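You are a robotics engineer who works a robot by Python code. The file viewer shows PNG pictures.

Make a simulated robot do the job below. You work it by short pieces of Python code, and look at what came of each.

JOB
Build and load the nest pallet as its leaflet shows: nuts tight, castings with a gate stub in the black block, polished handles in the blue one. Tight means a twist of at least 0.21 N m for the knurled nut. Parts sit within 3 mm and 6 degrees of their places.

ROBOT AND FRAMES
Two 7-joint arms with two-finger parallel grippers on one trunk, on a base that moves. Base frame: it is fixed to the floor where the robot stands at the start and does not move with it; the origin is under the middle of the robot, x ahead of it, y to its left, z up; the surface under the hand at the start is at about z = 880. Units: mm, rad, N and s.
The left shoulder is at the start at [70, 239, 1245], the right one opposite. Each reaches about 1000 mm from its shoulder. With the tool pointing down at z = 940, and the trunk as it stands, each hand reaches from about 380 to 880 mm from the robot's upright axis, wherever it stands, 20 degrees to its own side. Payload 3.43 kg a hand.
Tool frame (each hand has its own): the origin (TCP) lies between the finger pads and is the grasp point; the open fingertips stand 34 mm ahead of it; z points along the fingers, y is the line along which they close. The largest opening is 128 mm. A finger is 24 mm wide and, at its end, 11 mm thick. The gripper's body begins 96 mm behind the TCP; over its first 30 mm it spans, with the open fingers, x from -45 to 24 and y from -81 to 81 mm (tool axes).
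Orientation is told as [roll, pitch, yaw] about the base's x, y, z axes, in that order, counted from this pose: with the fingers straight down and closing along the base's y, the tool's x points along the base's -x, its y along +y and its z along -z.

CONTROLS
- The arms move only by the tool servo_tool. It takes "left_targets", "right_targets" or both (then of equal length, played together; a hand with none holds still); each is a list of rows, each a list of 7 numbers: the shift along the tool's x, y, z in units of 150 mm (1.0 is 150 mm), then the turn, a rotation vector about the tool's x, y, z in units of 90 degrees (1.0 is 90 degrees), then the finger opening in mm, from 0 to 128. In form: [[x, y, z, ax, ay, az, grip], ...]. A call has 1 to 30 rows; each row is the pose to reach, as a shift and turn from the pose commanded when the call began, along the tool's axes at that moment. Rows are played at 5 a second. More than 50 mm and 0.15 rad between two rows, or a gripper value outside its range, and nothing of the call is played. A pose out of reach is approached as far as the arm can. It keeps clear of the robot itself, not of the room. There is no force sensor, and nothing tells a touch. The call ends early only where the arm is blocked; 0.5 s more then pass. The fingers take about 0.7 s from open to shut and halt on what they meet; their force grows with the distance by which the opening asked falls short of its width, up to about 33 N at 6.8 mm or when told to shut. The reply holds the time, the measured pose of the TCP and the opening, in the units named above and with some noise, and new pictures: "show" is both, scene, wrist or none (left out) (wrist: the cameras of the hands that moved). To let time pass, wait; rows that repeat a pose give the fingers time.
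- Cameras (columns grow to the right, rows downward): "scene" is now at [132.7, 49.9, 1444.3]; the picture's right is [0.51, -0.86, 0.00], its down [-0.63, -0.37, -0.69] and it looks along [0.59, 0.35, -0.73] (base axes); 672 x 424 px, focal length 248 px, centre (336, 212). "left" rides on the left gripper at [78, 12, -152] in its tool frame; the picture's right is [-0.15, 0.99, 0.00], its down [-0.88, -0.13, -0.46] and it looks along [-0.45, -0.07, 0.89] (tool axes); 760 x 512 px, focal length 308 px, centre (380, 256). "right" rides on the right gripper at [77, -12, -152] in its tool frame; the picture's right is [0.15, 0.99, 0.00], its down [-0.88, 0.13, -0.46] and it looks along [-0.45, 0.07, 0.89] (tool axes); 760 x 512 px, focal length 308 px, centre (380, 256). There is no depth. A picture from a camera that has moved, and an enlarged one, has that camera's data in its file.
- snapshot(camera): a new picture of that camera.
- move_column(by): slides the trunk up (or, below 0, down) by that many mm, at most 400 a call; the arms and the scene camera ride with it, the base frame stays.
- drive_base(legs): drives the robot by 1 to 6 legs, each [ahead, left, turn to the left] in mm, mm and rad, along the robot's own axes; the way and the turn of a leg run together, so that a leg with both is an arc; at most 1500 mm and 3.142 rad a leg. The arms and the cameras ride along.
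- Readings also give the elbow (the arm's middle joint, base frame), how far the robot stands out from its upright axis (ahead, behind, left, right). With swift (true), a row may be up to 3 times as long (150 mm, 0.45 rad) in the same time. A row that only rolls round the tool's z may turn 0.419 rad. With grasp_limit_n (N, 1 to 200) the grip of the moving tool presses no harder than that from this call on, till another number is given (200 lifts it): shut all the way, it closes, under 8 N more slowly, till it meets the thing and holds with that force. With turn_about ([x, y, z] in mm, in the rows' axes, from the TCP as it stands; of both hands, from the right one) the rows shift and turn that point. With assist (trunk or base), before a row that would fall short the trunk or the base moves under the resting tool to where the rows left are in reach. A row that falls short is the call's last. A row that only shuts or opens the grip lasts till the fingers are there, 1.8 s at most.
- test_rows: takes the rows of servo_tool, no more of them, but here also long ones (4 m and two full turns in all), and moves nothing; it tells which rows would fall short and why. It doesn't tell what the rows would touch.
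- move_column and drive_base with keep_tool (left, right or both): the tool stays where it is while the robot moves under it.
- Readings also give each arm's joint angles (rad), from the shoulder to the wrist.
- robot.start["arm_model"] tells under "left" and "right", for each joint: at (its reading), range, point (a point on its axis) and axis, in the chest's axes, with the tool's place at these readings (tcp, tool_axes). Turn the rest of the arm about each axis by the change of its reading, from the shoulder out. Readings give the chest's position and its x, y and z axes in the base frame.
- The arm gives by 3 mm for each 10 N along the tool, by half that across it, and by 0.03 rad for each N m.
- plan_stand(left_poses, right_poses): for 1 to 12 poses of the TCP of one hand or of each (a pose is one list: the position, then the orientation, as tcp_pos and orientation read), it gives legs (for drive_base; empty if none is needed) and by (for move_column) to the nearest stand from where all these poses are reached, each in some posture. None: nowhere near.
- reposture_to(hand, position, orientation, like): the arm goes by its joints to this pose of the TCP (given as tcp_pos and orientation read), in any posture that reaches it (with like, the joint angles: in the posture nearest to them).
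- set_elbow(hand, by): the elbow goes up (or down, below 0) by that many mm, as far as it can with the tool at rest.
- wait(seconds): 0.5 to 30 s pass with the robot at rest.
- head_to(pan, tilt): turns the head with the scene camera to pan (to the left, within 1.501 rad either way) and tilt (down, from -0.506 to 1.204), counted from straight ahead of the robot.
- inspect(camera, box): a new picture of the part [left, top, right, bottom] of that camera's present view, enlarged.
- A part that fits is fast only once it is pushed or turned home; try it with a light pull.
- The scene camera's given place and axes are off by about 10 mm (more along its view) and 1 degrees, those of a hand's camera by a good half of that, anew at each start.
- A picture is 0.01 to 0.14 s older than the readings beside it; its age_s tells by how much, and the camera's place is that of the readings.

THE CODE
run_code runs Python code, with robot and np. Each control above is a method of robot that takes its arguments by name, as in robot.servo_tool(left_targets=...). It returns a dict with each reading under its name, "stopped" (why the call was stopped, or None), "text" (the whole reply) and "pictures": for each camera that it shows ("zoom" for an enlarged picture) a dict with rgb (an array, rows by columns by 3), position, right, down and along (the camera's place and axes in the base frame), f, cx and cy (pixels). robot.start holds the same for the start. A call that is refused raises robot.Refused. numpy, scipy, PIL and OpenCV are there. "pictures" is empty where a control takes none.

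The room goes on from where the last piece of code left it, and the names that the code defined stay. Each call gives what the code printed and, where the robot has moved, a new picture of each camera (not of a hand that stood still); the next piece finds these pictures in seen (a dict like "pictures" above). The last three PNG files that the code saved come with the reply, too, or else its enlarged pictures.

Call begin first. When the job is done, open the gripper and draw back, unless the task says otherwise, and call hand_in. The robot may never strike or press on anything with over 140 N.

Request:
begin()

```text
The code runs in /workdir/runs/start0.
time_s: 0.0
left_tcp_pos: [417.5, 603.4, 1173.9]
left_orientation: [-0.001, 0.003, 0.001]
left_finger_gap: 127.9
left_joint angles: [0.161, 1.782, 0.091, 1.824, 1.838, -1.756, 0.271]
left_elbow: [84.7, 659.1, 1340.9]
right_tcp_pos: [588.3, 90.6, 1219.9]
right_orientation: [0.0, 0.0, -0.001]
right_finger_gap: 127.9
right_joint angles: [1.744, 0.005, -1.213, 1.33, 1.66, -1.957, 1.375]
right_elbow: [492.0, -213.2, 1330.1]
trunk travel left (down, up): [-725.0, 215.0]
robot x, y, heading: [-0.7, -0.2, -0.003]
stands out: [634.0, 299.0, 734.0, 304.0]
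chest position: [4.4, 3.3, 1243.4]
chest axes: [[1.0, 0.0, -0.0034], [0.0, 1.0, -0.0025], [0.0034, 0.0025, 1.0]]
head pan, tilt: [0.536, 0.812]
at 0 s; pictures: scene, right, left
```

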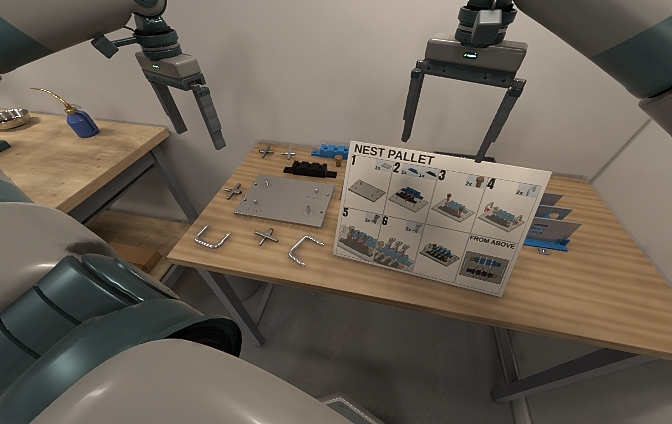

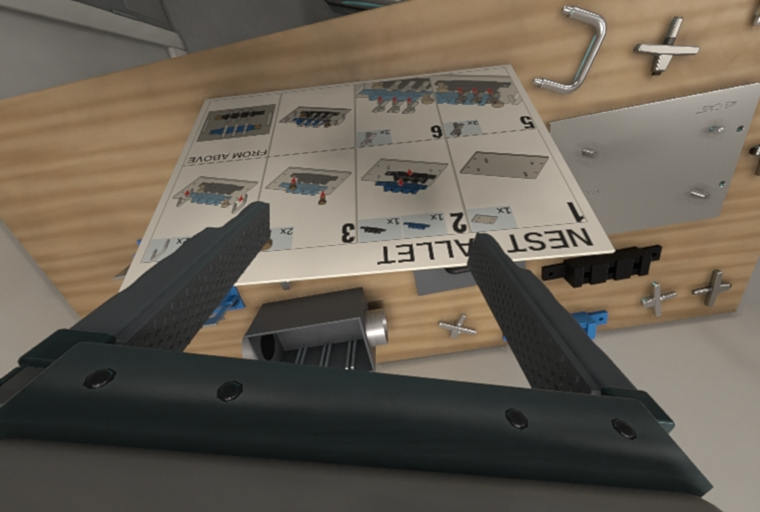

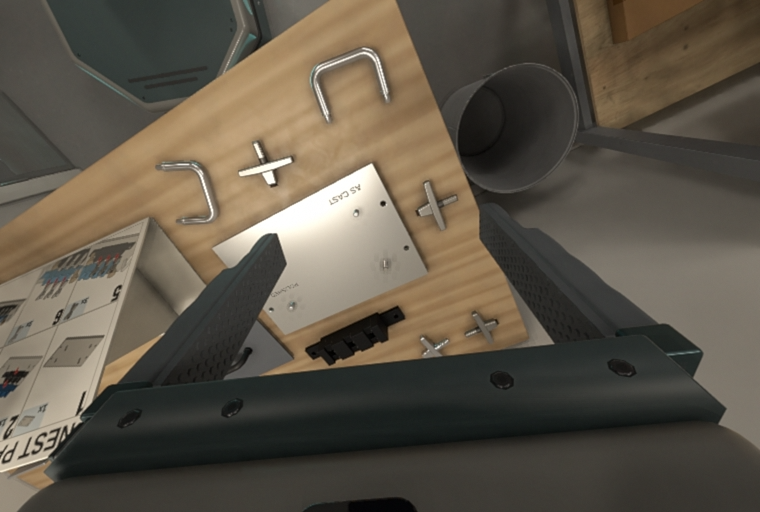

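```python
print(robot.start.keys())
print(robot.start['arm_model'])
r=robot.inspect(camera="scene", box=[325,135,555,300])
r=robot.inspect(camera="scene", box=[180,130,360,275])
r=robot.inspect(camera="right", box=[120,50,620,300])
```

```text
dict_keys(['stopped', 'text', 'time_s', 'left_tcp_pos', 'left_orientation', 'left_finger_gap', 'left_joint angles', 'left_elbow', 'right_tcp_pos', 'right_orientation', 'right_finger_gap', 'right_joint angles', 'right_elbow', 'trunk travel left (down, up)', 'robot x, y, heading', 'stands out', 'chest position', 'chest axes', 'head pan, tilt', 'pictures', 'arm_model'])
{'left': {'at': [0.16005, 1.78128, 0.09093, 1.82422, 1.83783, -1.75667, 0.27105], 'range': [[-1.15192, 2.96706], [-0.40143, 2.56563], [-2.56563, 2.56563], [0.03491, 2.51327], [-2.86234, 2.86234], [-2.00713, 2.00713], [-3.00197, 3.00197]], 'point': [[65.7, 160.1, 1.0], [65.7, 236.3, 1.2], [61.4, 361.9, 28.0], [82.8, 654.4, 98.7], [191.5, 656.7, 127.8], [407.9, 596.2, 171.1], [408.3, 596.4, 116.1]], 'axis': [[0.0, -1.0, -0.0025], [0.9867, -0.0004, 0.1628], [0.034, -0.9774, -0.2087], [0.2481, 0.2105, -0.9456], [-0.9457, 0.264, -0.1893], [-0.2679, -0.9634, -0.0056], [-0.006, -0.0042, 1.0]], 'slides': [False, False, False, False, False, False, False], 'tcp': [409.4, 597.2, -64.9], 'tool_axes': [[-1.0, 0.0001, -0.006], [0.0001, 1.0, 0.0042], [0.006, 0.0042, -1.0]]}, 'right': {'at': [1.74376, 0.00471, -1.21265, 1.33012, 1.65894, -1.95582, 1.37462], 'range': [[-1.15192, 2.96706], [-0.40143, 2.56563], [-2.56563, 2.56563], [0.03491, 2.51327], [-2.86234, 2.86234], [-2.00713, 2.00713], [-3.00197, 3.00197]], 'point': [[65.7, -166.4, 0.2], [65.7, -242.6, 0.0], [192.3, -243.2, 22.5], [485.6, -214.2, 86.5], [536.6, -123.9, 130.3], [577.5, 83.8, 217.3], [577.9, 84.0, 162.3]], 'axis':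 [[0.0, -1.0, -0.0025], [0.1755, 0.0025, -0.9845], [0.9845, -0.0051, 0.1755], [-0.1659, -0.3529, 0.9208], [0.179, 0.9075, 0.38], [0.9806, -0.196, 0.006], [0.0068, 0.0034, -1.0]], 'slides': [False, False, False, False, False, False, False], 'tcp': [579.1, 84.6, -18.7], 'tool_axes': [[-1.0, 0.001, -0.0068], [0.001, 1.0, 0.0035], [0.0068, 0.0034, -1.0]]}}
at 0 s; pictures: 002_zoom.png, 003_zoom.png, 004_zoom.png
```

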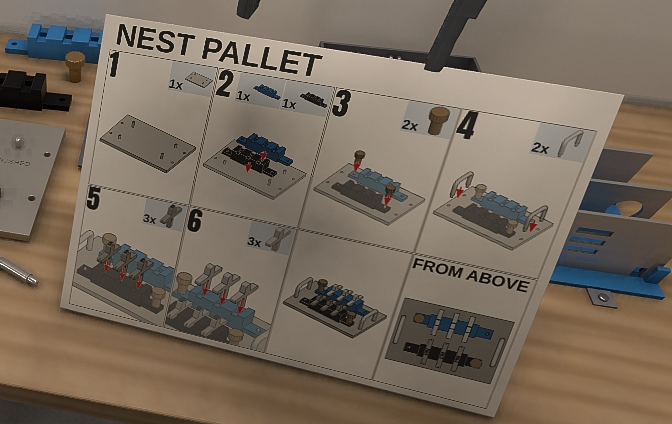

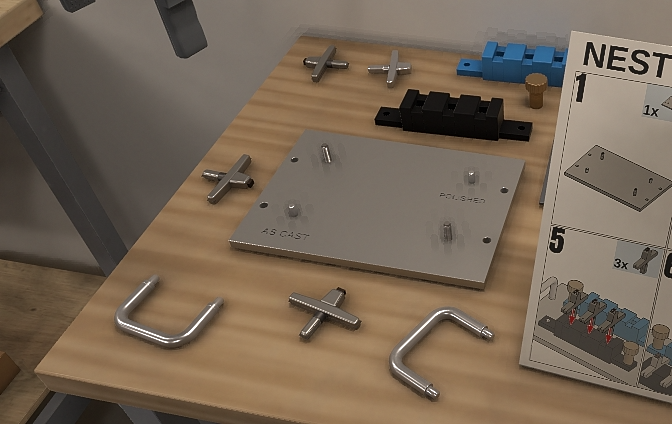

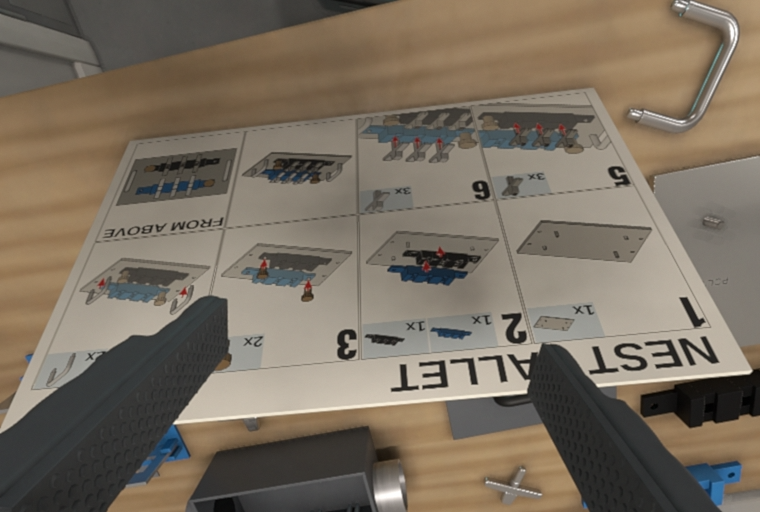

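```python
from PIL import Image
import cv2
def sv(a,name): Image.fromarray(np.ascontiguousarray(a)).save(name)
def zoom(cam,box): return robot.inspect(camera=cam, box=[int(b) for b in box])['pictures']['zoom']
z=zoom("scene",[343,152,443,215]); sv(z['rgb'],'a.png')
z=zoom("scene",[425,160,535,229]); sv(z['rgb'],'b.png')
z=zoom("scene",[335,205,435,275]); sv(z['rgb'],'c.png')
print({k:v for k,v in z.items() if k!='rgb'})
```

```text
{'position': array([ 132.7,   49.9, 1444.3]), 'right': array([ 5.109e-01, -8.597e-01,  4.000e-04]), 'down': array([-0.6258, -0.3723, -0.6854]), 'along': array([ 0.5893,  0.3499, -0.7282]), 'f': 1502.5, 'cx': 39.2, 'cy': 42.4, 'age_s': 0.09}
at 0 s; pictures: a.png, b.png, c.png
```

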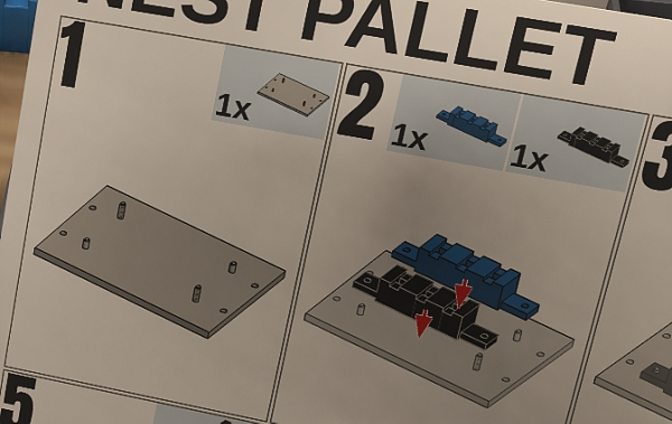

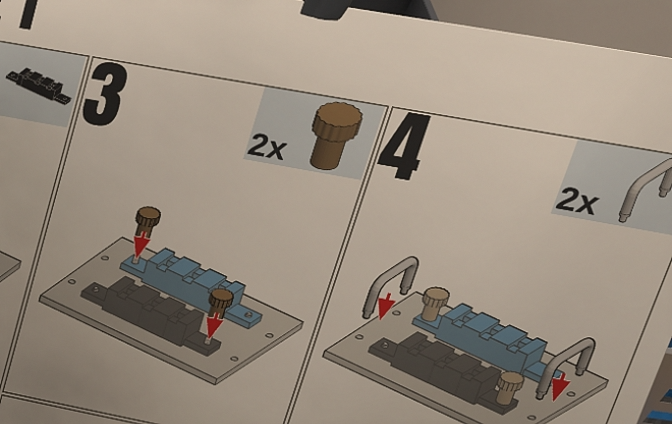

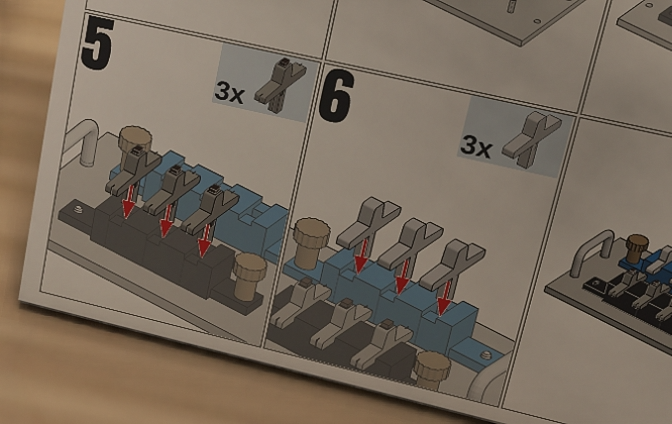

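```python
z=zoom("scene",[410,225,520,294]); sv(z['rgb'],'a.png')
z=zoom("right",[185,85,365,160]); sv(z['rgb'][::-1,::-1],'b.png')
z=zoom("right",[350,65,530,150]); sv(z['rgb'][::-1,::-1],'c.png')
```

```text
at 0 s; pictures: a.png, b.png, c.png
```

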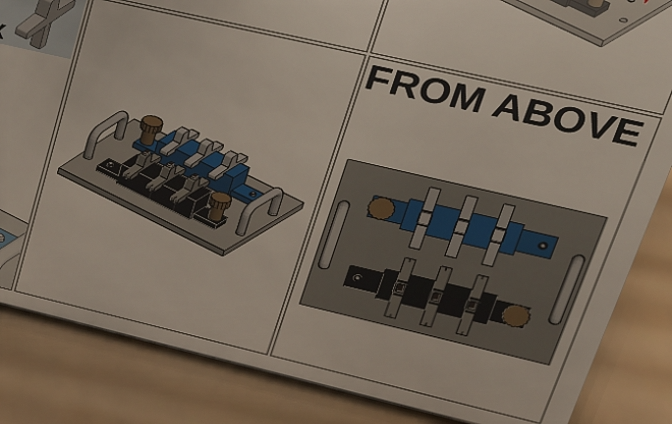

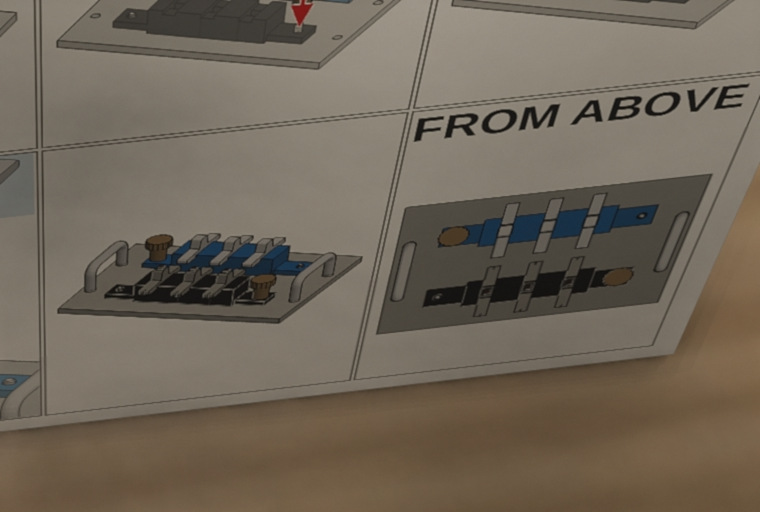

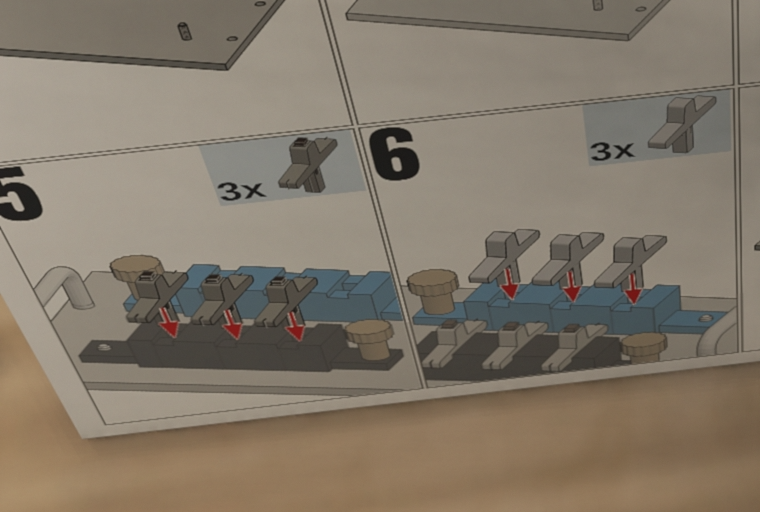

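```python
import pickle, json
from scipy.spatial.transform import Rotation as Rot
np.set_printoptions(precision=2, suppress=True, linewidth=160)
R0=np.diag([-1.,1,-1])
def o2R(o): return Rot.from_euler('xyz',o).as_matrix()@R0
def R2o(R): return Rot.from_matrix(R@R0).as_euler('xyz')
def ray(p,u,v):
    d=p['along']+p['right']*(u-p['cx'])/p['f']+p['down']*(v-p['cy'])/p['f']
    return d/np.linalg.norm(d)
def unp(p,u,v,z=880):
    d=ray(p,u,v); return p['position']+d*(z-p['position'][2])/d[2]
def proj(p,X):
    d=np.asarray(X,float)-p['position']; w=d@p['along']
    return np.array([p['cx']+p['f']*(d@p['right'])/w, p['cy']+p['f']*(d@p['down'])/w]).T
S=robot.start['pictures']
print({k:(v if k!='rgb' else v.shape) for k,v in S['left'].items()})
for n,uv in dict(c1=(264,153),c2=(289,153),c3=(232,191),c4=(265,237),h1=(210,238),h2=(303,249),pl1=(234,211),pl2=(256,173),pl3=(335,185),pl4=(323,227),black=(309,172),blue=(330,153),nut=(338,163),t1=(168,258),t2=(256,141),t3=(590,178),t4=(672,360),lf1=(333,254),lf2=(502,296),rack=(548,245)).items():
    print(n,unp(S['scene'],*uv))
for n,uv in dict(c1=(482,327),c2=(433,347),c3=(436,205),c4=(267,166),h1=(350,70),h2=(195,190),pl1=(373,163),pl2=(427,271),pl3=(284,334),pl4=(213,247),black=(355,335)).items():
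    print(n,unp(S['left'],*uv))
for n,uv in dict(c5=(458,327),box=(310,330),lf1=(510,66),lf2=(206,98)).items():
    print(n,unp(S['right'],*uv))
```

```text
{'position': array([ 340.1,  614.9, 1326.5]), 'right': array([ 0.15,  0.99, -0.  ]), 'down': array([ 0.88, -0.13,  0.46]), 'along': array([ 0.45, -0.07, -0.89]), 'f': 307.7, 'cx': 380.0, 'cy': 256.0, 'age_s': 0.103, 'rgb': (512, 760, 3)}
c1 [721.49 736.58 880.  ]
c2 [772.92 650.15 880.  ]
c3 [493.08 674.33 880.  ]
c4 [401.65 445.08 880.  ]
h1 [319.04 577.01 880.  ]
h2 [423.54 327.63 880.  ]
pl1 [429.61 598.06 880.  ]
pl2 [608.2  673.35 880.  ]
pl3 [698.5  389.96 880.  ]
pl4 [517.4  322.96 880.  ]
black [712.4  509.83 880.  ]
blue [857.29 508.38 880.  ]
nut [815.21 446.36 880.  ]
t1 [216.68 619.12 880.  ]
t2 [772.78 827.83 880.  ]
t3 [1199.33 -376.73  880.  ]
t4 [ 583.48 -464.72  880.  ]
lf1 [451.66 248.6  880.  ]
lf2 [ 555.49 -156.64  880.  ]
rack [ 782.16 -249.28  880.  ]
c1 [739.22 745.57 880.  ]
c2 [775.05 652.69 880.  ]
c3 [493.17 676.56 880.  ]
c4 [400.84 443.14 880.  ]
h1 [303.27 581.88 880.  ]
h2 [418.63 327.6  880.  ]
pl1 [418.72 592.56 880.  ]
pl2 [605.35 654.33 880.  ]
pl3 [702.35 378.67 880.  ]
pl4 [510.9  317.51 880.  ]
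black [724.02 509.93 880.  ]
c5 [899.16 297.36 880.  ]
box [950.89  -1.54 880.  ]
lf1 [446.13 250.   880.  ]
lf2 [ 546.18 -166.19  880.  ]
at 0 s; pictures: none, as the robot has not moved
```

```python
def tri(obs):
    A=np.zeros((3,3)); b=np.zeros(3)
    for p,uv in obs:
        d=ray(p,*uv); M=np.eye(3)-np.outer(d,d); A+=M; b+=M@p['position']
    X=np.linalg.solve(A,b)
    return X,[np.round(proj(p,X)-np.array(uv),1) for p,uv in obs]
print(tri([(S['scene'],(349,141)),(S['right'],(612,252))]))
print(tri([(S['scene'],(551,172)),(S['right'],(120,290))]))
print(tri([(S['scene'],(333,254)),(S['right'],(510,66)),(S['left'],(148,217))]))
print(tri([(S['scene'],(234,211)),(S['left'],(373,163))]))
print(tri([(S['scene'],(256,173)),(S['left'],(427,271))]))
last=robot.start
for i in range(3):
    r=robot.wait(seconds=0.5); print(r['left_tcp_pos'],r['left_orientation'],r['right_tcp_pos'],r['right_orientation'],r['time_s'])
print(r['text'])
```

```text
(array([ 598.12,  292.36, 1134.7 ]), [array([-0.6, -0.9]), array([-3.1, -1.3])])
(array([ 687.49, -117.31, 1146.75]), [array([ 3.4, -1.4]), array([ 7.4, -3.3])])
(array([446.63, 246.18, 888.69]), [array([-0.2, -0.1]), array([-0.4, -0.6]), array([0.4, 0.5])])
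(array([421.46, 591.55, 887.32]), [array([-1.2,  0.8]), array([-0.5,  3.1])])
(array([593.3 , 652.8 , 898.83]), [array([ 0.1, -0.2]), array([ 0.1, -0.5])])
[417.6, 603.6, 1173.6] [-0.003, 0.003, 0.001] [588.1, 90.8, 1219.8] [-0.002, 0.002, -0.001] 0.5
[417.6, 603.6, 1173.6] [-0.003, 0.003, 0.001] [588.0, 90.9, 1219.9] [-0.002, 0.002, -0.001] 1.0
[417.6, 603.6, 1173.7] [-0.003, 0.003, 0.001] [588.0, 90.9, 1219.9] [-0.002, 0.002, -0.001] 1.5
time_s: 1.5
left_tcp_pos: [417.6, 603.6, 1173.7]
left_orientation: [-0.003, 0.003, 0.001]
left_finger_gap: 127.9
left_joint angles: [0.159, 1.782, 0.093, 1.822, 1.84, -1.756, 0.271]
left_elbow: [87.9, 658.4, 1341.6]
right_tcp_pos: [588.0, 90.9, 1219.9]
right_orientation: [-0.002, 0.002, -0.001]
right_finger_gap: 127.9
right_joint angles: [1.744, 0.003, -1.213, 1.328, 1.66, -1.957, 1.375]
right_elbow: [490.0, -209.8, 1330.1]
trunk travel left (down, up): [-725.0, 215.0]
robot x, y, heading: [-0.7, -0.2, -0.003]
stands out: [634.0, 299.0, 734.0, 304.0]
chest position: [4.4, 3.3, 1243.4]
chest axes: [[1.0, 0.0, -0.0034], [0.0, 1.0, -0.0025], [0.0034, 0.0025, 1.0]]
head pan, tilt: [0.536, 0.812]
at 2 s; pictures: scene
```

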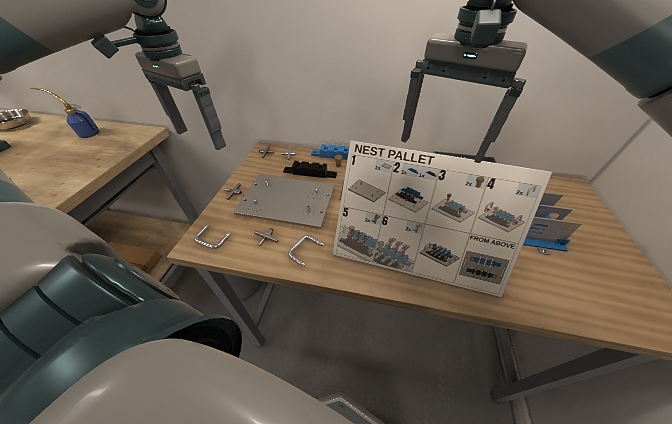

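```python
CMD={}; GR={'left':128.,'right':128.}
LAST={'r':r}
def meas(h,r=None):
    r=r or LAST['r']; return np.array(r[h+'_tcp_pos'],float), o2R(r[h+'_orientation'])
def sync(h): CMD[h]=meas(h)
sync('left'); sync('right')
def Ryaw(yaw,pitch=0,roll=0):
    # degrees; roll, pitch in the yawed frame
    return o2R(np.radians([roll,pitch,yaw]))
def rows_for(h,wps,step=40,astep=0.12):
    p0,Rr=CMD[h]; rows=[]; poses=[]; pp,Rp,gp=p0,Rr,GR[h]
    for (p,R,g) in wps:
        p=pp if p is None else np.array(p,float); R=Rp if R is None else R; g=gp if g is None else g
        rv=Rot.from_matrix(Rp.T@R).as_rotvec()
        n=max(1,int(np.ceil(np.linalg.norm(p-pp)/step-1e-9)),int(np.ceil(np.linalg.norm(rv)/astep-1e-9)))
        for i in range(1,n+1):
            poses.append((pp+(p-pp)*i/n, Rp@Rot.from_rotvec(rv*i/n).as_matrix(), g))
        pp,Rp,gp=p,R,g
    return poses
def torows(c,poses):
    p0,Rr=c
    return [list(map(float,list(Rr.T@(p-p0)/150)+list(Rot.from_matrix(Rr.T@R).as_rotvec()/(np.pi/2))+[g])) for p,R,g in poses]
def status(h):
    p,R=meas(h); pc,Rc=CMD[h]
    print(h,'pos',p,'rpy',np.degrees(R2o(R)),'gap',LAST['r'][h+'_finger_gap'],'| err',p-pc,np.degrees(Rot.from_matrix(R@Rc.T).as_rotvec()))
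def path(h,wps,step=40,astep=0.12,quiet=False,**kw):
    poses=rows_for(h,wps,step,astep)
    while poses:
        # keep chunk rotation below ~170 deg
        n=0
        for q in poses[:30]:
            if n>0 and np.linalg.norm(Rot.from_matrix(CMD[h][1].T@q[1]).as_rotvec())>2.6: break
            n+=1
        ch,poses=poses[:n],poses[n:]
        r=robot.servo_tool(**{h+'_targets':torows(CMD[h],ch)},show='none',**kw)
        LAST['r']=r; GR[h]=ch[-1][2]
        if r['stopped']:
            print('STOPPED',r['stopped']); print(r['text'][:600]); sync(h); status(h); return False
        CMD[h]=(ch[-1][0],ch[-1][1])
    if not quiet: status(h)
    return True
def move(h,p=None,R=None,g=None,**kw): return path(h,[(p,R,g)],**kw)
def rel(h,d,**kw): return move(h,CMD[h][0]+np.array(d,float),**kw)
def test(h,wps):
    poses=rows_for(h,wps,step=1000,astep=1.5)
    print(robot.test_rows(**{h+'_targets':torows(CMD[h],poses)})['text'])
def snap(c): 
    r=robot.snapshot(camera=c); return r['pictures'][c]
test('right',[([588,90,1290],None,None),([800,50,1290],None,None)])
path('right',[([588,90,1290],None,None),([800,50,1290],None,None)])
print(LAST['r']['text'])
```

```text
right hand would fall short: row 2 (row 2: the arm is stretched; short by 83.0 mm and 0.0 rad; no clear posture reaches the last pose from here; it does with the base 100.0 mm ahead and 0.0 to the left and the trunk moved by 150.0; with assist the robot looks for a place from which the rows are in reach)
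right pos [ 719.1   65.4 1293.3] rpy [ 0.    0.11 -0.06] gap 127.9 | err [-80.9  15.4   3.3] [ 0.11 -0.   -0.  ]
time_s: 3.7
left_tcp_pos: [417.7, 603.2, 1173.9]
left_orientation: [-0.003, 0.003, 0.001]
left_finger_gap: 127.9
left_joint angles: [0.159, 1.782, 0.091, 1.826, 1.838, -1.756, 0.272]
left_elbow: [89.3, 657.2, 1340.3]
right_tcp_pos: [719.1, 65.4, 1293.3]
right_orientation: [0.0, 0.002, -0.001]
right_finger_gap: 127.9
right_joint angles: [1.988, -0.288, -1.553, 0.264, 1.782, -1.925, 0.595]
right_elbow: [437.1, -85.0, 1408.8]
right hand out of reach, approached as far as the arm can: row 6 (row 6: the arm is stretched; short by 11.0 mm and 0.0 rad)
right joints allow a turn about the tool's z of: [2.443, -3.491]
trunk travel left (down, up): [-725.0, 215.0]
robot x, y, heading: [-0.7, -0.2, -0.003]
stands out: [775.0, 299.0, 734.0, 311.0]
chest position: [4.5, 3.4, 1243.9]
chest axes: [[1.0, -0.0001, -0.0036], [0.0001, 1.0, -0.0026], [0.0036, 0.0026, 1.0]]
head pan, tilt: [0.536, 0.812]
at 4 s; pictures: scene, right
```

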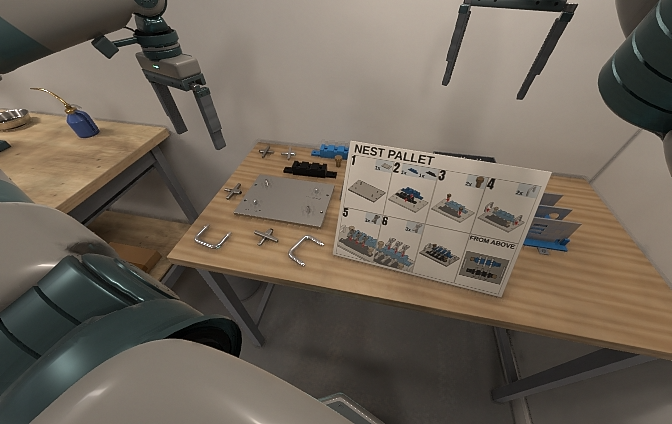

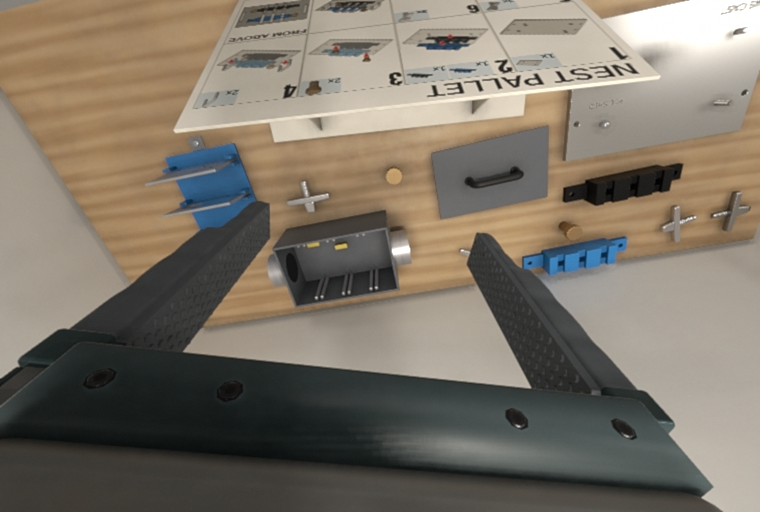

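```python
sync('right')
P1=seen['right']
for n,uv in dict(c6=(308,196),nut2=(393,177),nut1=(570,229),c5=(470,252),lid=(492,172),blue=(575,255),black=(623,186),c2=(678,223),c1=(731,211),rack=(210,185),box=(340,260),foot1=(273,141),foot2=(524,115)).items():
    print(n,unp(P1,*uv,z=890))
z=zoom("right",[260,130,460,265]); sv(z['rgb'][::-1,::-1],'a.png')
z=zoom("right",[510,140,760,300]); sv(z['rgb'][::-1,::-1],'b.png')
z=zoom("left",[140,30,540,330]); sv(z['rgb'][::-1,::-1],'c.png')
```

```text
c6 [818.22 -55.43 890.  ]
nut2 [760.99  94.07 890.  ]
nut1 [809.63 450.05 890.  ]
c5 [886.2  272.08 890.  ]
lid [726.58 266.92 890.  ]
blue [861.69 483.86 890.  ]
black [716.08 509.75 890.  ]
c2 [767.62 649.68 890.  ]
c1 [730.8  734.35 890.  ]
rack [ 823.73 -232.49  890.  ]
box [942.69  14.65 890.  ]
foot1 [ 730.75 -118.38  890.  ]
foot2 [629.83 290.45 890.  ]
at 4 s; pictures: a.png, b.png, c.png
```

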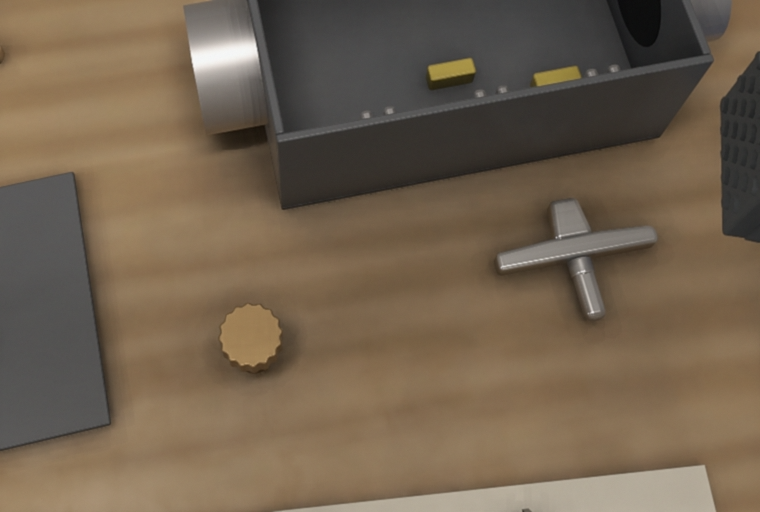

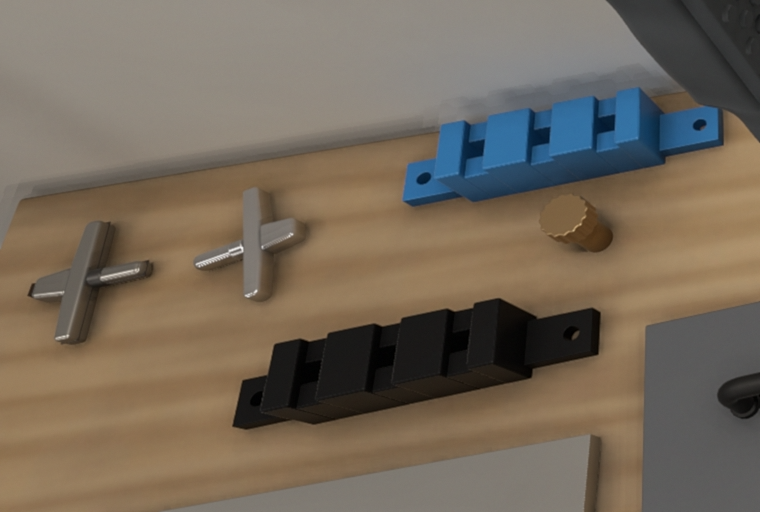

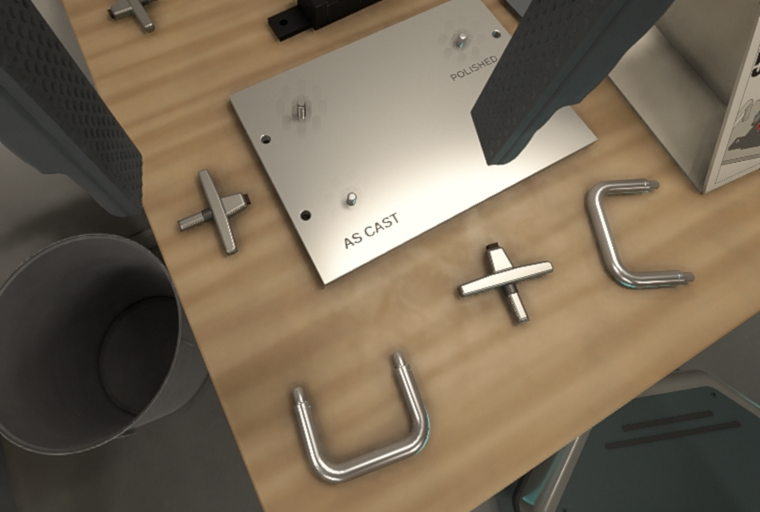

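```python
def path(h,wps,step=40,astep=0.12,quiet=False,**kw):
    poses=rows_for(h,wps,step,astep)
    while poses:
        n=0
        for q in poses[:30]:
            if n>0 and np.linalg.norm(Rot.from_matrix(CMD[h][1].T@q[1]).as_rotvec())>2.6: break
            n+=1
        ch,poses=poses[:n],poses[n:]
        r=robot.servo_tool(**{h+'_targets':torows(CMD[h],ch)},show='none',**kw)
        LAST['r']=r; GR[h]=ch[-1][2]
        if r['stopped'] or 'out of reach' in r['text']:
            print('STOPPED',r['stopped'],[l for l in r['text'].split('\n') if 'reach' in l or 'block' in l or 'stop' in l]); CMD[h]=(ch[-1][0],ch[-1][1]); status(h); sync(h); return False
        CMD[h]=(ch[-1][0],ch[-1][1])
    if not quiet: status(h)
    return True
move('right',[620,60,1290])
r=robot.head_to(pan=0.5,tilt=1.2); LAST['r']=r; sv(r['pictures']['scene']['rgb'],'a.png'); H1=r['pictures']['scene']
move('left',[380,600,1230],Ryaw(20,25,-25))
```

```text
right pos [ 616.1   61.1 1289.7] rpy [-0.    0.11  0.06] gap 127.9 | err [-3.9  1.1 -0.3] [-0.    0.    0.11]
left pos [ 376.5  598.8 1229.3] rpy [-24.75  24.75  20.17] gap 127.9 | err [-3.5 -1.2 -0.7] [ 0.3  -0.16  0.06]
at 10 s; pictures: scene, right, left, a.png
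```

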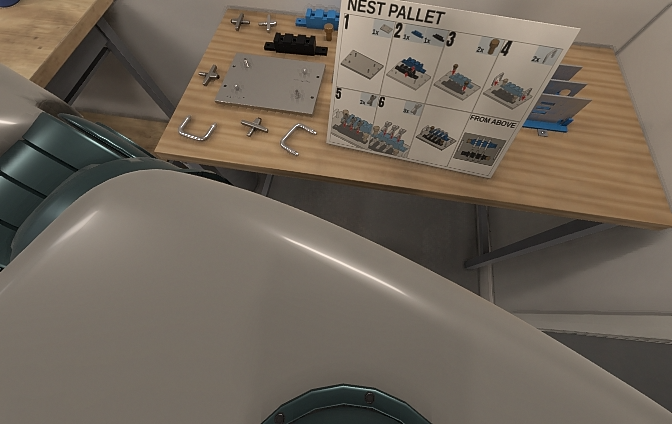

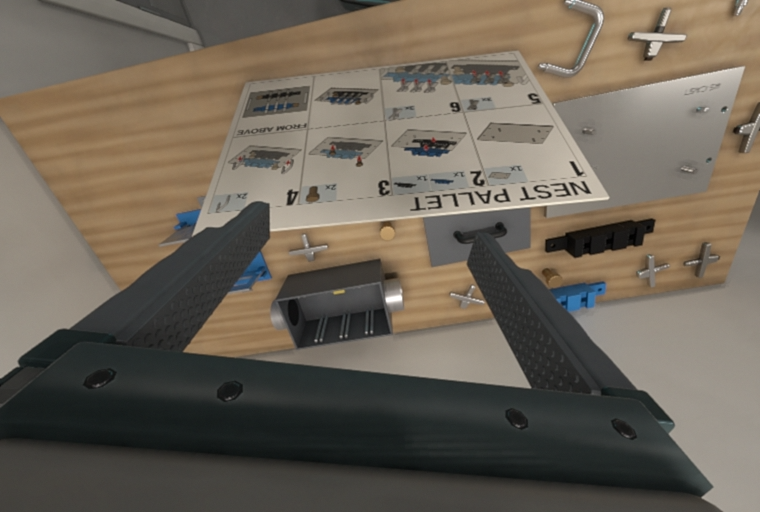

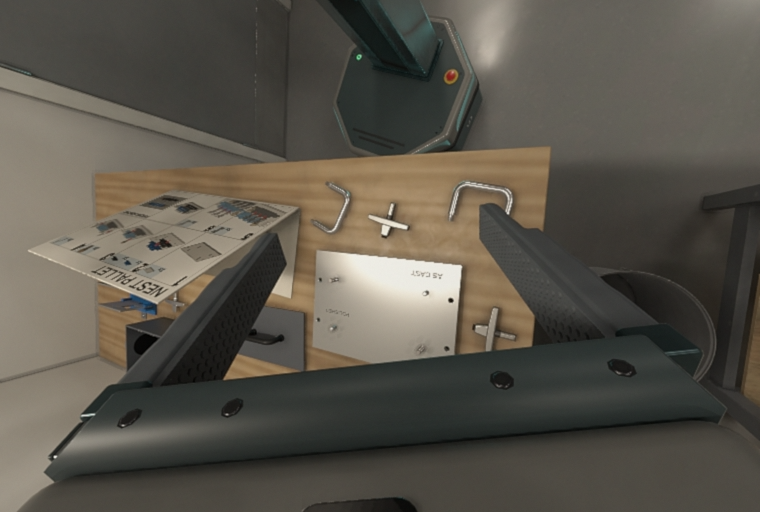

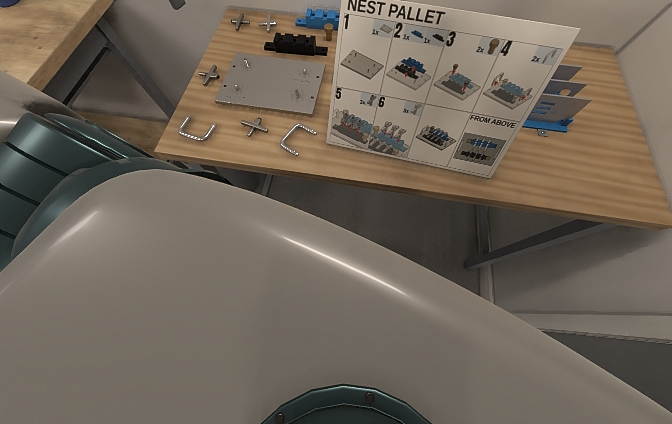

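```python
def wait(s=0.5): LAST['r']=robot.wait(seconds=s); return LAST['r']
wait(); status('left'); status('right')
move('left',[430,480,1230],Ryaw(0))
path('right',[([600,-60,1290],None,None)])
r=robot.drive_base(legs=[[0,240,0],[0,0,0.326]]); LAST['r']=r; print(r['text'])
wait(); sync('left'); sync('right')
r=robot.head_to(pan=0.05,tilt=0.8); LAST['r']=r
```

```text
left pos [ 376.6  598.8 1229.3] rpy [-24.75  24.75  20.17] gap 127.9 | err [-3.4 -1.2 -0.7] [ 0.3  -0.16  0.06]
right pos [ 616.3   60.8 1291. ] rpy [-0.11  0.11 -0.06] gap 127.9 | err [-3.7  0.8  1. ] [-0.11  0.    0.  ]
left pos [ 426.8  478.2 1230.8] rpy [ 0.34  0.06 -0.34] gap 127.9 | err [-3.2 -1.8  0.8] [ 0.34  0.06 -0.34]
right pos [ 598.4  -58.6 1290.2] rpy [0.   0.   0.06] gap 127.9 | err [-1.6  1.4  0.2] [-0.   -0.11  0.11]
time_s: 16.9
left_tcp_pos: [253.4, 831.7, 1230.5]
left_orientation: [0.005, -0.001, 0.319]
left_finger_gap: 127.9
left_joint angles: [-0.03, 2.115, 0.225, 1.984, 2.135, -1.51, 0.463]
left_elbow: [-88.4, 851.8, 1471.1]
right_tcp_pos: [586.5, 377.2, 1289.6]
right_orientation: [-0.003, 0.001, 0.322]
right_finger_gap: 127.9
right_joint angles: [2.046, 0.33, -1.532, 1.44, 1.998, -1.81, 1.171]
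right_elbow: [527.1, 50.8, 1434.0]
trunk travel left (down, up): [-725.0, 215.0]
robot x, y, heading: [0.6, 242.0, 0.323]
stands out: [650.0, 299.0, 690.0, 418.0]
chest position: [4.8, 246.0, 1243.5]
chest axes: [[0.9481, 0.318, -0.0038], [-0.318, 0.9481, -0.0011], [0.0033, 0.0022, 1.0]]
head pan, tilt: [0.499, 1.199]
at 19 s; pictures: scene, right, left
```

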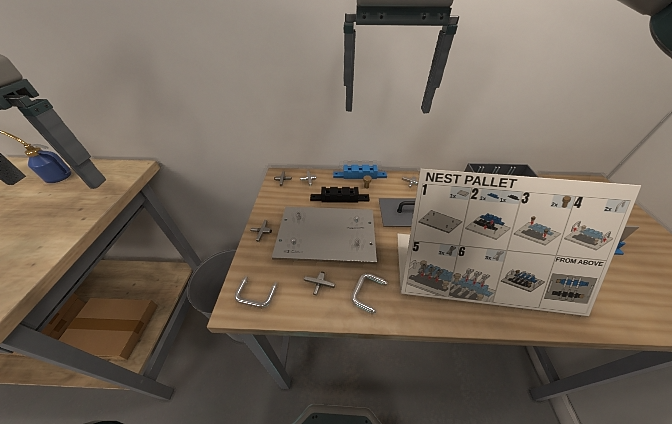

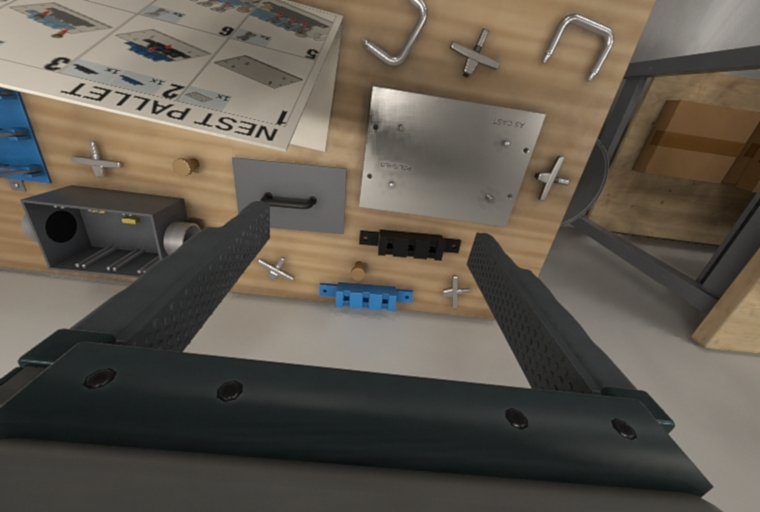

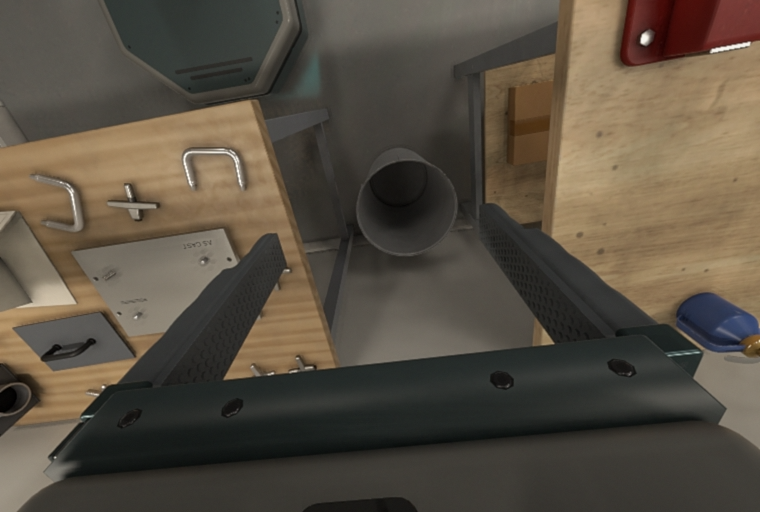

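```python
TH=0.323
RT=Rot.from_euler('z',-TH).as_matrix()   # base -> table frame
def meas(h,r=None):
    r=r or LAST['r']; return RT@np.array(r[h+'_tcp_pos'],float), RT@o2R(r[h+'_orientation'])
CAL={}
def conv(p,cam,r):
    q=dict(p)
    for k in ('position','right','down','along'): q[k]=RT@np.array(p[k],float)
    q['cam']=cam
    if cam in ('left','right'):
        q['tcp']=meas(cam,r) if (cam+'_tcp_pos') in r else meas(cam)
    q['raw']={k:q[k].copy() for k in ('position','right','down','along')}
    return applycal(q)
def applycal(q):
    cam=q['cam']
    if cam in CAL:
        c=CAL[cam]; w=q['raw']; M=np.stack([w['right'],w['down'],w['along']],1)
        U,_,Vt=np.linalg.svd(M); M=U@Vt
        q['position']=w['position']+M@c[:3]; M=M@Rot.from_rotvec(c[3:6]).as_matrix()
        q['right'],q['down'],q['along']=M.T
    return q
def snap(c):
    r=robot.snapshot(camera=c); return conv(r['pictures'][c],c,r)
def zoom(c,box):
    r=robot.inspect(camera=c, box=[int(round(b)) for b in box]); return conv(r['pictures']['zoom'],c,r)
sync('left'); sync('right'); status('left'); status('right')
move('right',[620,-120,1290],Ryaw(0))
path('left',[([560,400,1200],Ryaw(0),None),([640,280,1060],None,None)])
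r=robot.snapshot(camera='left'); print(r.keys()); print(r['text'])
pl=snap('left')
print(pl['position'],pl['tcp'],pl['f'],pl['cx'],pl['cy'])
```

```text
left pos [ 503.94  708.8  1230.4 ] rpy [ 0.29 -0.06 -0.23] gap 127.9 | err [0. 0. 0.] [0. 0. 0.]
right pos [ 675.71  171.28 1290.7 ] rpy [-0.23  0.17 -0.06] gap 127.9 | err [0. 0. 0.] [0. 0. 0.]
right pos [ 619.27 -123.66 1289.9 ] rpy [ 0.23 -0.06  0.  ] gap 127.9 | err [-0.73 -3.66 -0.1 ] [ 0.23 -0.06  0.  ]
STOPPED None ['left hand out of reach, approached as far as the arm can: row 11 (row 11: joint 1, 2 at its end (1 is at the shoulder); short by 23.0 mm and 0.0 rad)']
left pos [ 591.1   356.41 1145.3 ] rpy [-0.11  0.   -0.23] gap 127.9 | err [-48.9   76.41  85.3 ] [-0.11  0.   -0.23]
dict_keys(['stopped', 'text', 'taken', 'pictures'])
taken
[ 513.57  366.75 1297.7 ] (array([ 591.1 ,  356.41, 1145.3 ]), array([[-1.,  0., -0.],
       [ 0.,  1., -0.],
       [ 0., -0., -1.]])) 307.7 380.0 256.0
at 25 s; pictures: scene, right, left
```

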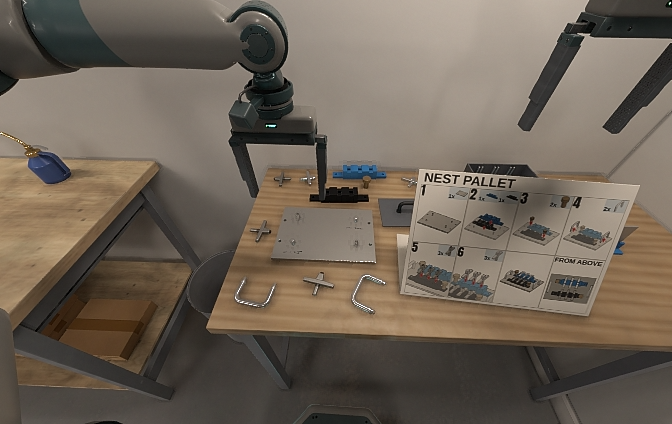

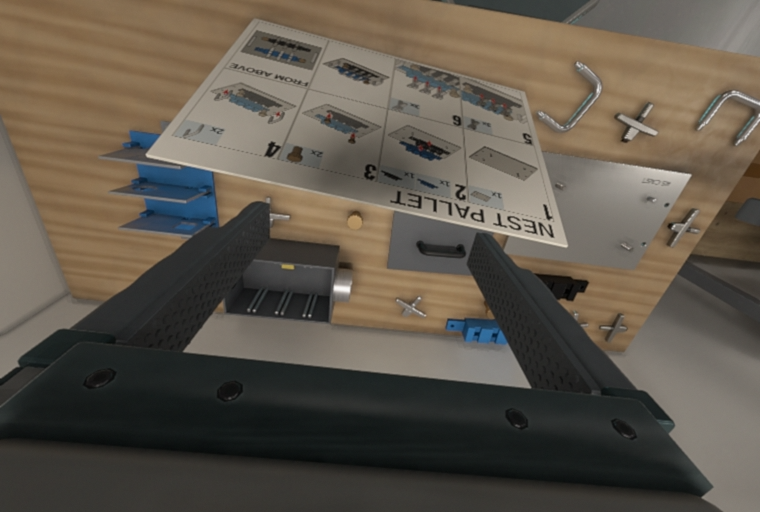

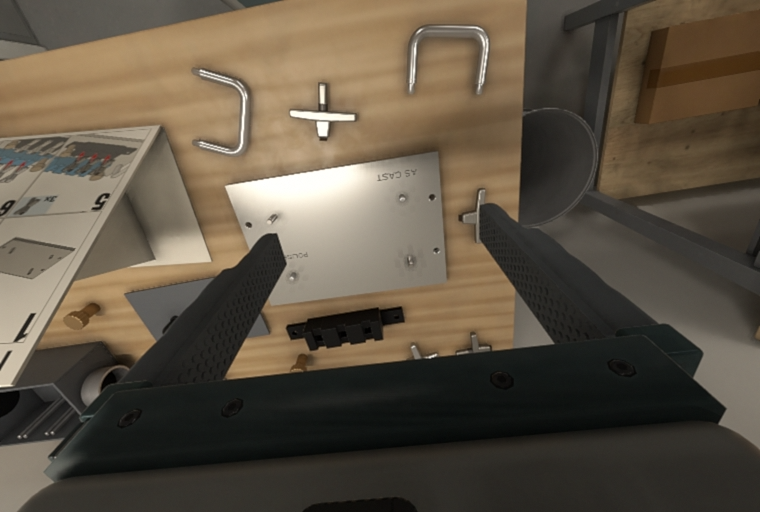

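```python
from scipy.optimize import least_squares
AM=robot.start['arm_model']
def chest(r=None):
    r=r or LAST['r']; return RT@np.array(r['chest position']), RT@np.array(r['chest axes']).T
def fk(h,q,ch=None):
    m=AM[h]; Rm=np.eye(3); t=np.zeros(3); pts=[]
    for i in range(7):
        a=np.array(m['axis'][i]); a=a/np.linalg.norm(a); p=np.array(m['point'][i])
        pts.append(Rm@p+t)
        Ri=Rot.from_rotvec(a*(q[i]-m['at'][i])).as_matrix()
        t=t+Rm@(p-Ri@p); Rm=Rm@Ri
    tcp=Rm@np.array(m['tcp'])+t; Rt=Rm@np.array(m['tool_axes']).T
    c,Rc=ch or chest()
    return Rc@tcp+c, Rc@Rt, np.array(pts)@Rc.T+c
def joints(h): return np.array(LAST['r'][h+'_joint angles'])
for h in ('left','right'):
    p,R,pts=fk(h,joints(h)); print(joints(h),p,meas(h)[0],np.degrees(Rot.from_matrix(R@meas(h)[1].T).as_rotvec())); print(pts, RT@np.array(LAST['r'][h+'_elbow']))
def ik(h,p,R,q0,ch=None,w=0.02):
    rg=np.array(AM[h]['range']); ch=ch or chest()
    def f(q):
        a,b,_=fk(h,q,ch)
        return np.r_[(a-p)/100,Rot.from_matrix(b@R.T).as_rotvec()*2,w*0.1*(q-q0)]
    s=least_squares(f,np.clip(q0,rg[:,0]+.02,rg[:,1]-.02),bounds=(rg[:,0]+.01,rg[:,1]-.01),max_nfev=60)
    e=np.linalg.norm(s.fun[:6])*100
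    return s.x,e
def margin(h,q):
    rg=np.array(AM[h]['range']); return np.minimum(q-rg[:,0],rg[:,1]-q)
def iks(h,p,R,ch=None,n=16,seed=0):
    rng=np.random.default_rng(seed); rg=np.array(AM[h]['range']); out=[]
    for i in range(n):
        q0=rng.uniform(rg[:,0],rg[:,1])*0.8
        q,e=ik(h,np.array(p,float),R,q0,ch)
        if e<1: out.append(q)
    out.sort(key=lambda q:-margin(h,q).min())
    return out
for q in iks('left',[640,280,1000],Ryaw(0),n=30): print(q,round(margin('left',q).min(),2),fk('left',q)[2][3])
```

```text
[-1.15  2.55  1.42  2.    1.92 -1.5   1.37] [ 587.2   352.04 1147.44] [ 591.1   356.41 1145.3 ] [ 0.17 -0.14  0.07]
[[ 147.59  389.25 1245.46]
 [ 147.61  465.45 1245.7 ]
 [ 245.12  536.65 1289.67]
 [ 491.06  675.95 1395.11]
 [ 542.19  575.77 1399.11]
 [ 586.59  351.83 1383.45]
 [ 586.73  351.81 1328.45]] [ 491.45  679.97 1395.9 ]
[ 2.24  0.93 -1.76  1.7   2.02 -1.86  0.8 ] [ 616.41 -128.38 1289.29] [ 621.55 -123.79 1289.7 ] [ 0.14 -0.2  -0.07]
[[ 147.55   62.76 1244.43]
 [ 147.55  -13.44 1244.18]
 [ 207.98 -116.4  1291.92]
 [ 372.66 -337.38 1414.41]
 [ 462.88 -286.97 1459.06]
 [ 615.58 -129.88 1525.29]
 [ 615.8  -129.53 1470.29]] [ 369.98 -333.48 1418.3 ]
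[ 1.71  0.4  -1.78  1.82  1.66 -1.38  1.4 ] 0.62 [ 552.2   601.08 1295.61]
[ 1.66  0.4  -1.72  1.82 -1.52  1.44 -1.74] 0.57 [ 553.02  603.93 1278.02]
[ 1.63  0.41 -1.67  1.82 -1.54  1.48 -1.73] 0.53 [ 553.31  605.27 1266.69]
[ 1.45  0.4  -1.43  1.82 -1.66  1.68 -1.74] 0.32 [ 551.68  604.38 1200.87]
[ 1.43  0.4  -1.41  1.82 -1.67  1.7  -1.74] 0.3 [ 551.23  603.51 1194.6 ]
[ 1.35  0.39 -1.3   1.82  1.41 -1.8   1.39] 0.21 [ 548.32  597.58 1164.72]
[ 1.29  0.37 -1.21  1.82  1.37 -1.87  1.37] 0.13 [ 545.32  590.8  1142.25]
[ 1.19  0.32 -1.07  1.82  1.28 -2.    1.34] 0.01 [ 538.62  574.95 1105.3 ]
[ 1.19  0.32 -1.07  1.82  1.28 -2.    1.34] 0.01 [ 538.62  574.93 1105.3 ]
[ 1.19  0.32 -1.07  1.82  1.28 -2.    1.34] 0.01 [ 538.62  574.92 1105.3 ]
[ 1.19  0.32 -1.07  1.82  1.28 -2.    1.34] 0.01 [ 538.62  574.92 1105.31]
at 25 s; pictures: none, as the robot has not moved
```

```python
def jpath(h,q1,n=8):
    q0=joints(h)
    for s in np.linspace(0,1,n+1):
        p,R,pts=fk(h,q0+(q1-q0)*s); print(round(s,2),'tcp',p.round(),'z',R[:,2],'wrist',pts[5].round(),'elbow',pts[3].round())
def repost(h,p,R,like):
    r=robot.reposture_to(hand=h,position=list(map(float,RT.T@np.array(p,float))),orientation=list(map(float,R2o(RT.T@R))),like=list(map(float,like)))
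    LAST['r']=r; CMD[h]=(np.array(p,float),R)
    if r['stopped']: print(r['text']); sync(h)
    status(h); print(joints(h))
q,e=ik('left',np.array([620,380,1120.]),Ryaw(0),np.array([1.71,0.6,-1.78,1.82,1.66,-1.38,1.4])); print(q,e)
jpath('left',q)
```

```text
[ 1.89  0.64 -1.69  1.94  1.83 -1.55  1.28] 5.3546695569539844e-05
0.0 tcp [ 587.  352. 1147.] z [ 0.  0. -1.] wrist [ 587.  352. 1383.] elbow [ 491.  676. 1395.]
0.12 tcp [ 610.  528. 1202.] z [ 0.11  0.14 -0.98] wrist [ 584.  496. 1435.] elbow [ 376.  761. 1458.]
0.25 tcp [ 572.  672. 1222.] z [ 0.14  0.11 -0.98] wrist [ 539.  645. 1454.] elbow [ 257.  831. 1444.]
0.38 tcp [ 529.  744. 1181.] z [ 0.15 -0.05 -0.99] wrist [ 493.  755. 1414.] elbow [ 181.  877. 1366.]
0.5 tcp [ 526.  730. 1112.] z [ 0.15 -0.27 -0.95] wrist [ 490.  794. 1337.] elbow [ 176.  894. 1264.]
0.62 tcp [ 561.  645. 1067.] z [ 0.09 -0.44 -0.89] wrist [ 540.  750. 1278.] elbow [ 241.  881. 1188.]
0.75 tcp [ 597.  528. 1065.] z [-0.02 -0.48 -0.88] wrist [ 602.  640. 1273.] elbow [ 347.  839. 1174.]
0.88 tcp [ 613.  427. 1088.] z [-0.08 -0.32 -0.94] wrist [ 632.  503. 1311.] elbow [ 446.  775. 1236.]
1.0 tcp [ 620.  380. 1120.] z [ 0. -0. -1.] wrist [ 620.  380. 1356.] elbow [ 494.  694. 1356.]
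at 25 s; pictures: none, as the robot has not moved
```

```python
move('left',[520,760,1180],Ryaw(0)); print(joints('left'))
q,e=ik('left',np.array([560,700,1180.]),Ryaw(0),np.array([1.89,0.9,-1.69,1.94,1.83,-1.55,1.28])); print(q,e)
jpath('left',q)
```

```text
left pos [ 516.4   761.46 1181.4 ] rpy [ 0.06 -0.17  0.23] gap 127.9 | err [-3.6   1.46  1.4 ] [ 0.06 -0.17  0.23]
[-0.64  1.73  1.02  1.92  1.83 -1.87  0.51]
[ 2.02  1.28 -1.64  1.9   1.81 -1.87  0.65] 0.0001710669455770045
0.0 tcp [ 514.  757. 1184.] z [ 0.  0. -1.] wrist [ 513.  756. 1420.] elbow [ 219.  884. 1313.]
0.12 tcp [ 495.  779. 1176.] z [ 0.01 -0.03 -1.  ] wrist [ 493.  785. 1412.] elbow [ 192.  890. 1301.]
0.25 tcp [ 485.  787. 1161.] z [ 0.01 -0.08 -1.  ] wrist [ 482.  805. 1396.] elbow [ 178.  893. 1279.]
0.38 tcp [ 487.  782. 1143.] z [ 0.01 -0.13 -0.99] wrist [ 484.  813. 1377.] elbow [ 179.  895. 1255.]
0.5 tcp [ 498.  765. 1130.] z [ 0.01 -0.17 -0.98] wrist [ 497.  806. 1363.] elbow [ 195.  893. 1237.]
0.62 tcp [ 517.  743. 1127.] z [-0.   -0.19 -0.98] wrist [ 517.  786. 1358.] elbow [ 221.  889. 1231.]
0.75 tcp [ 536.  720. 1134.] z [-0.01 -0.16 -0.99] wrist [ 538.  758. 1367.] elbow [ 250.  883. 1242.]
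0.88 tcp [ 552.  704. 1153.] z [-0.01 -0.1  -1.  ] wrist [ 554.  727. 1387.] elbow [ 275.  876. 1269.]
1.0 tcp [ 560.  700. 1180.] z [ 0. -0. -1.] wrist [ 560.  700. 1416.] elbow [ 286.  868. 1310.]
at 28 s; pictures: scene, left
```

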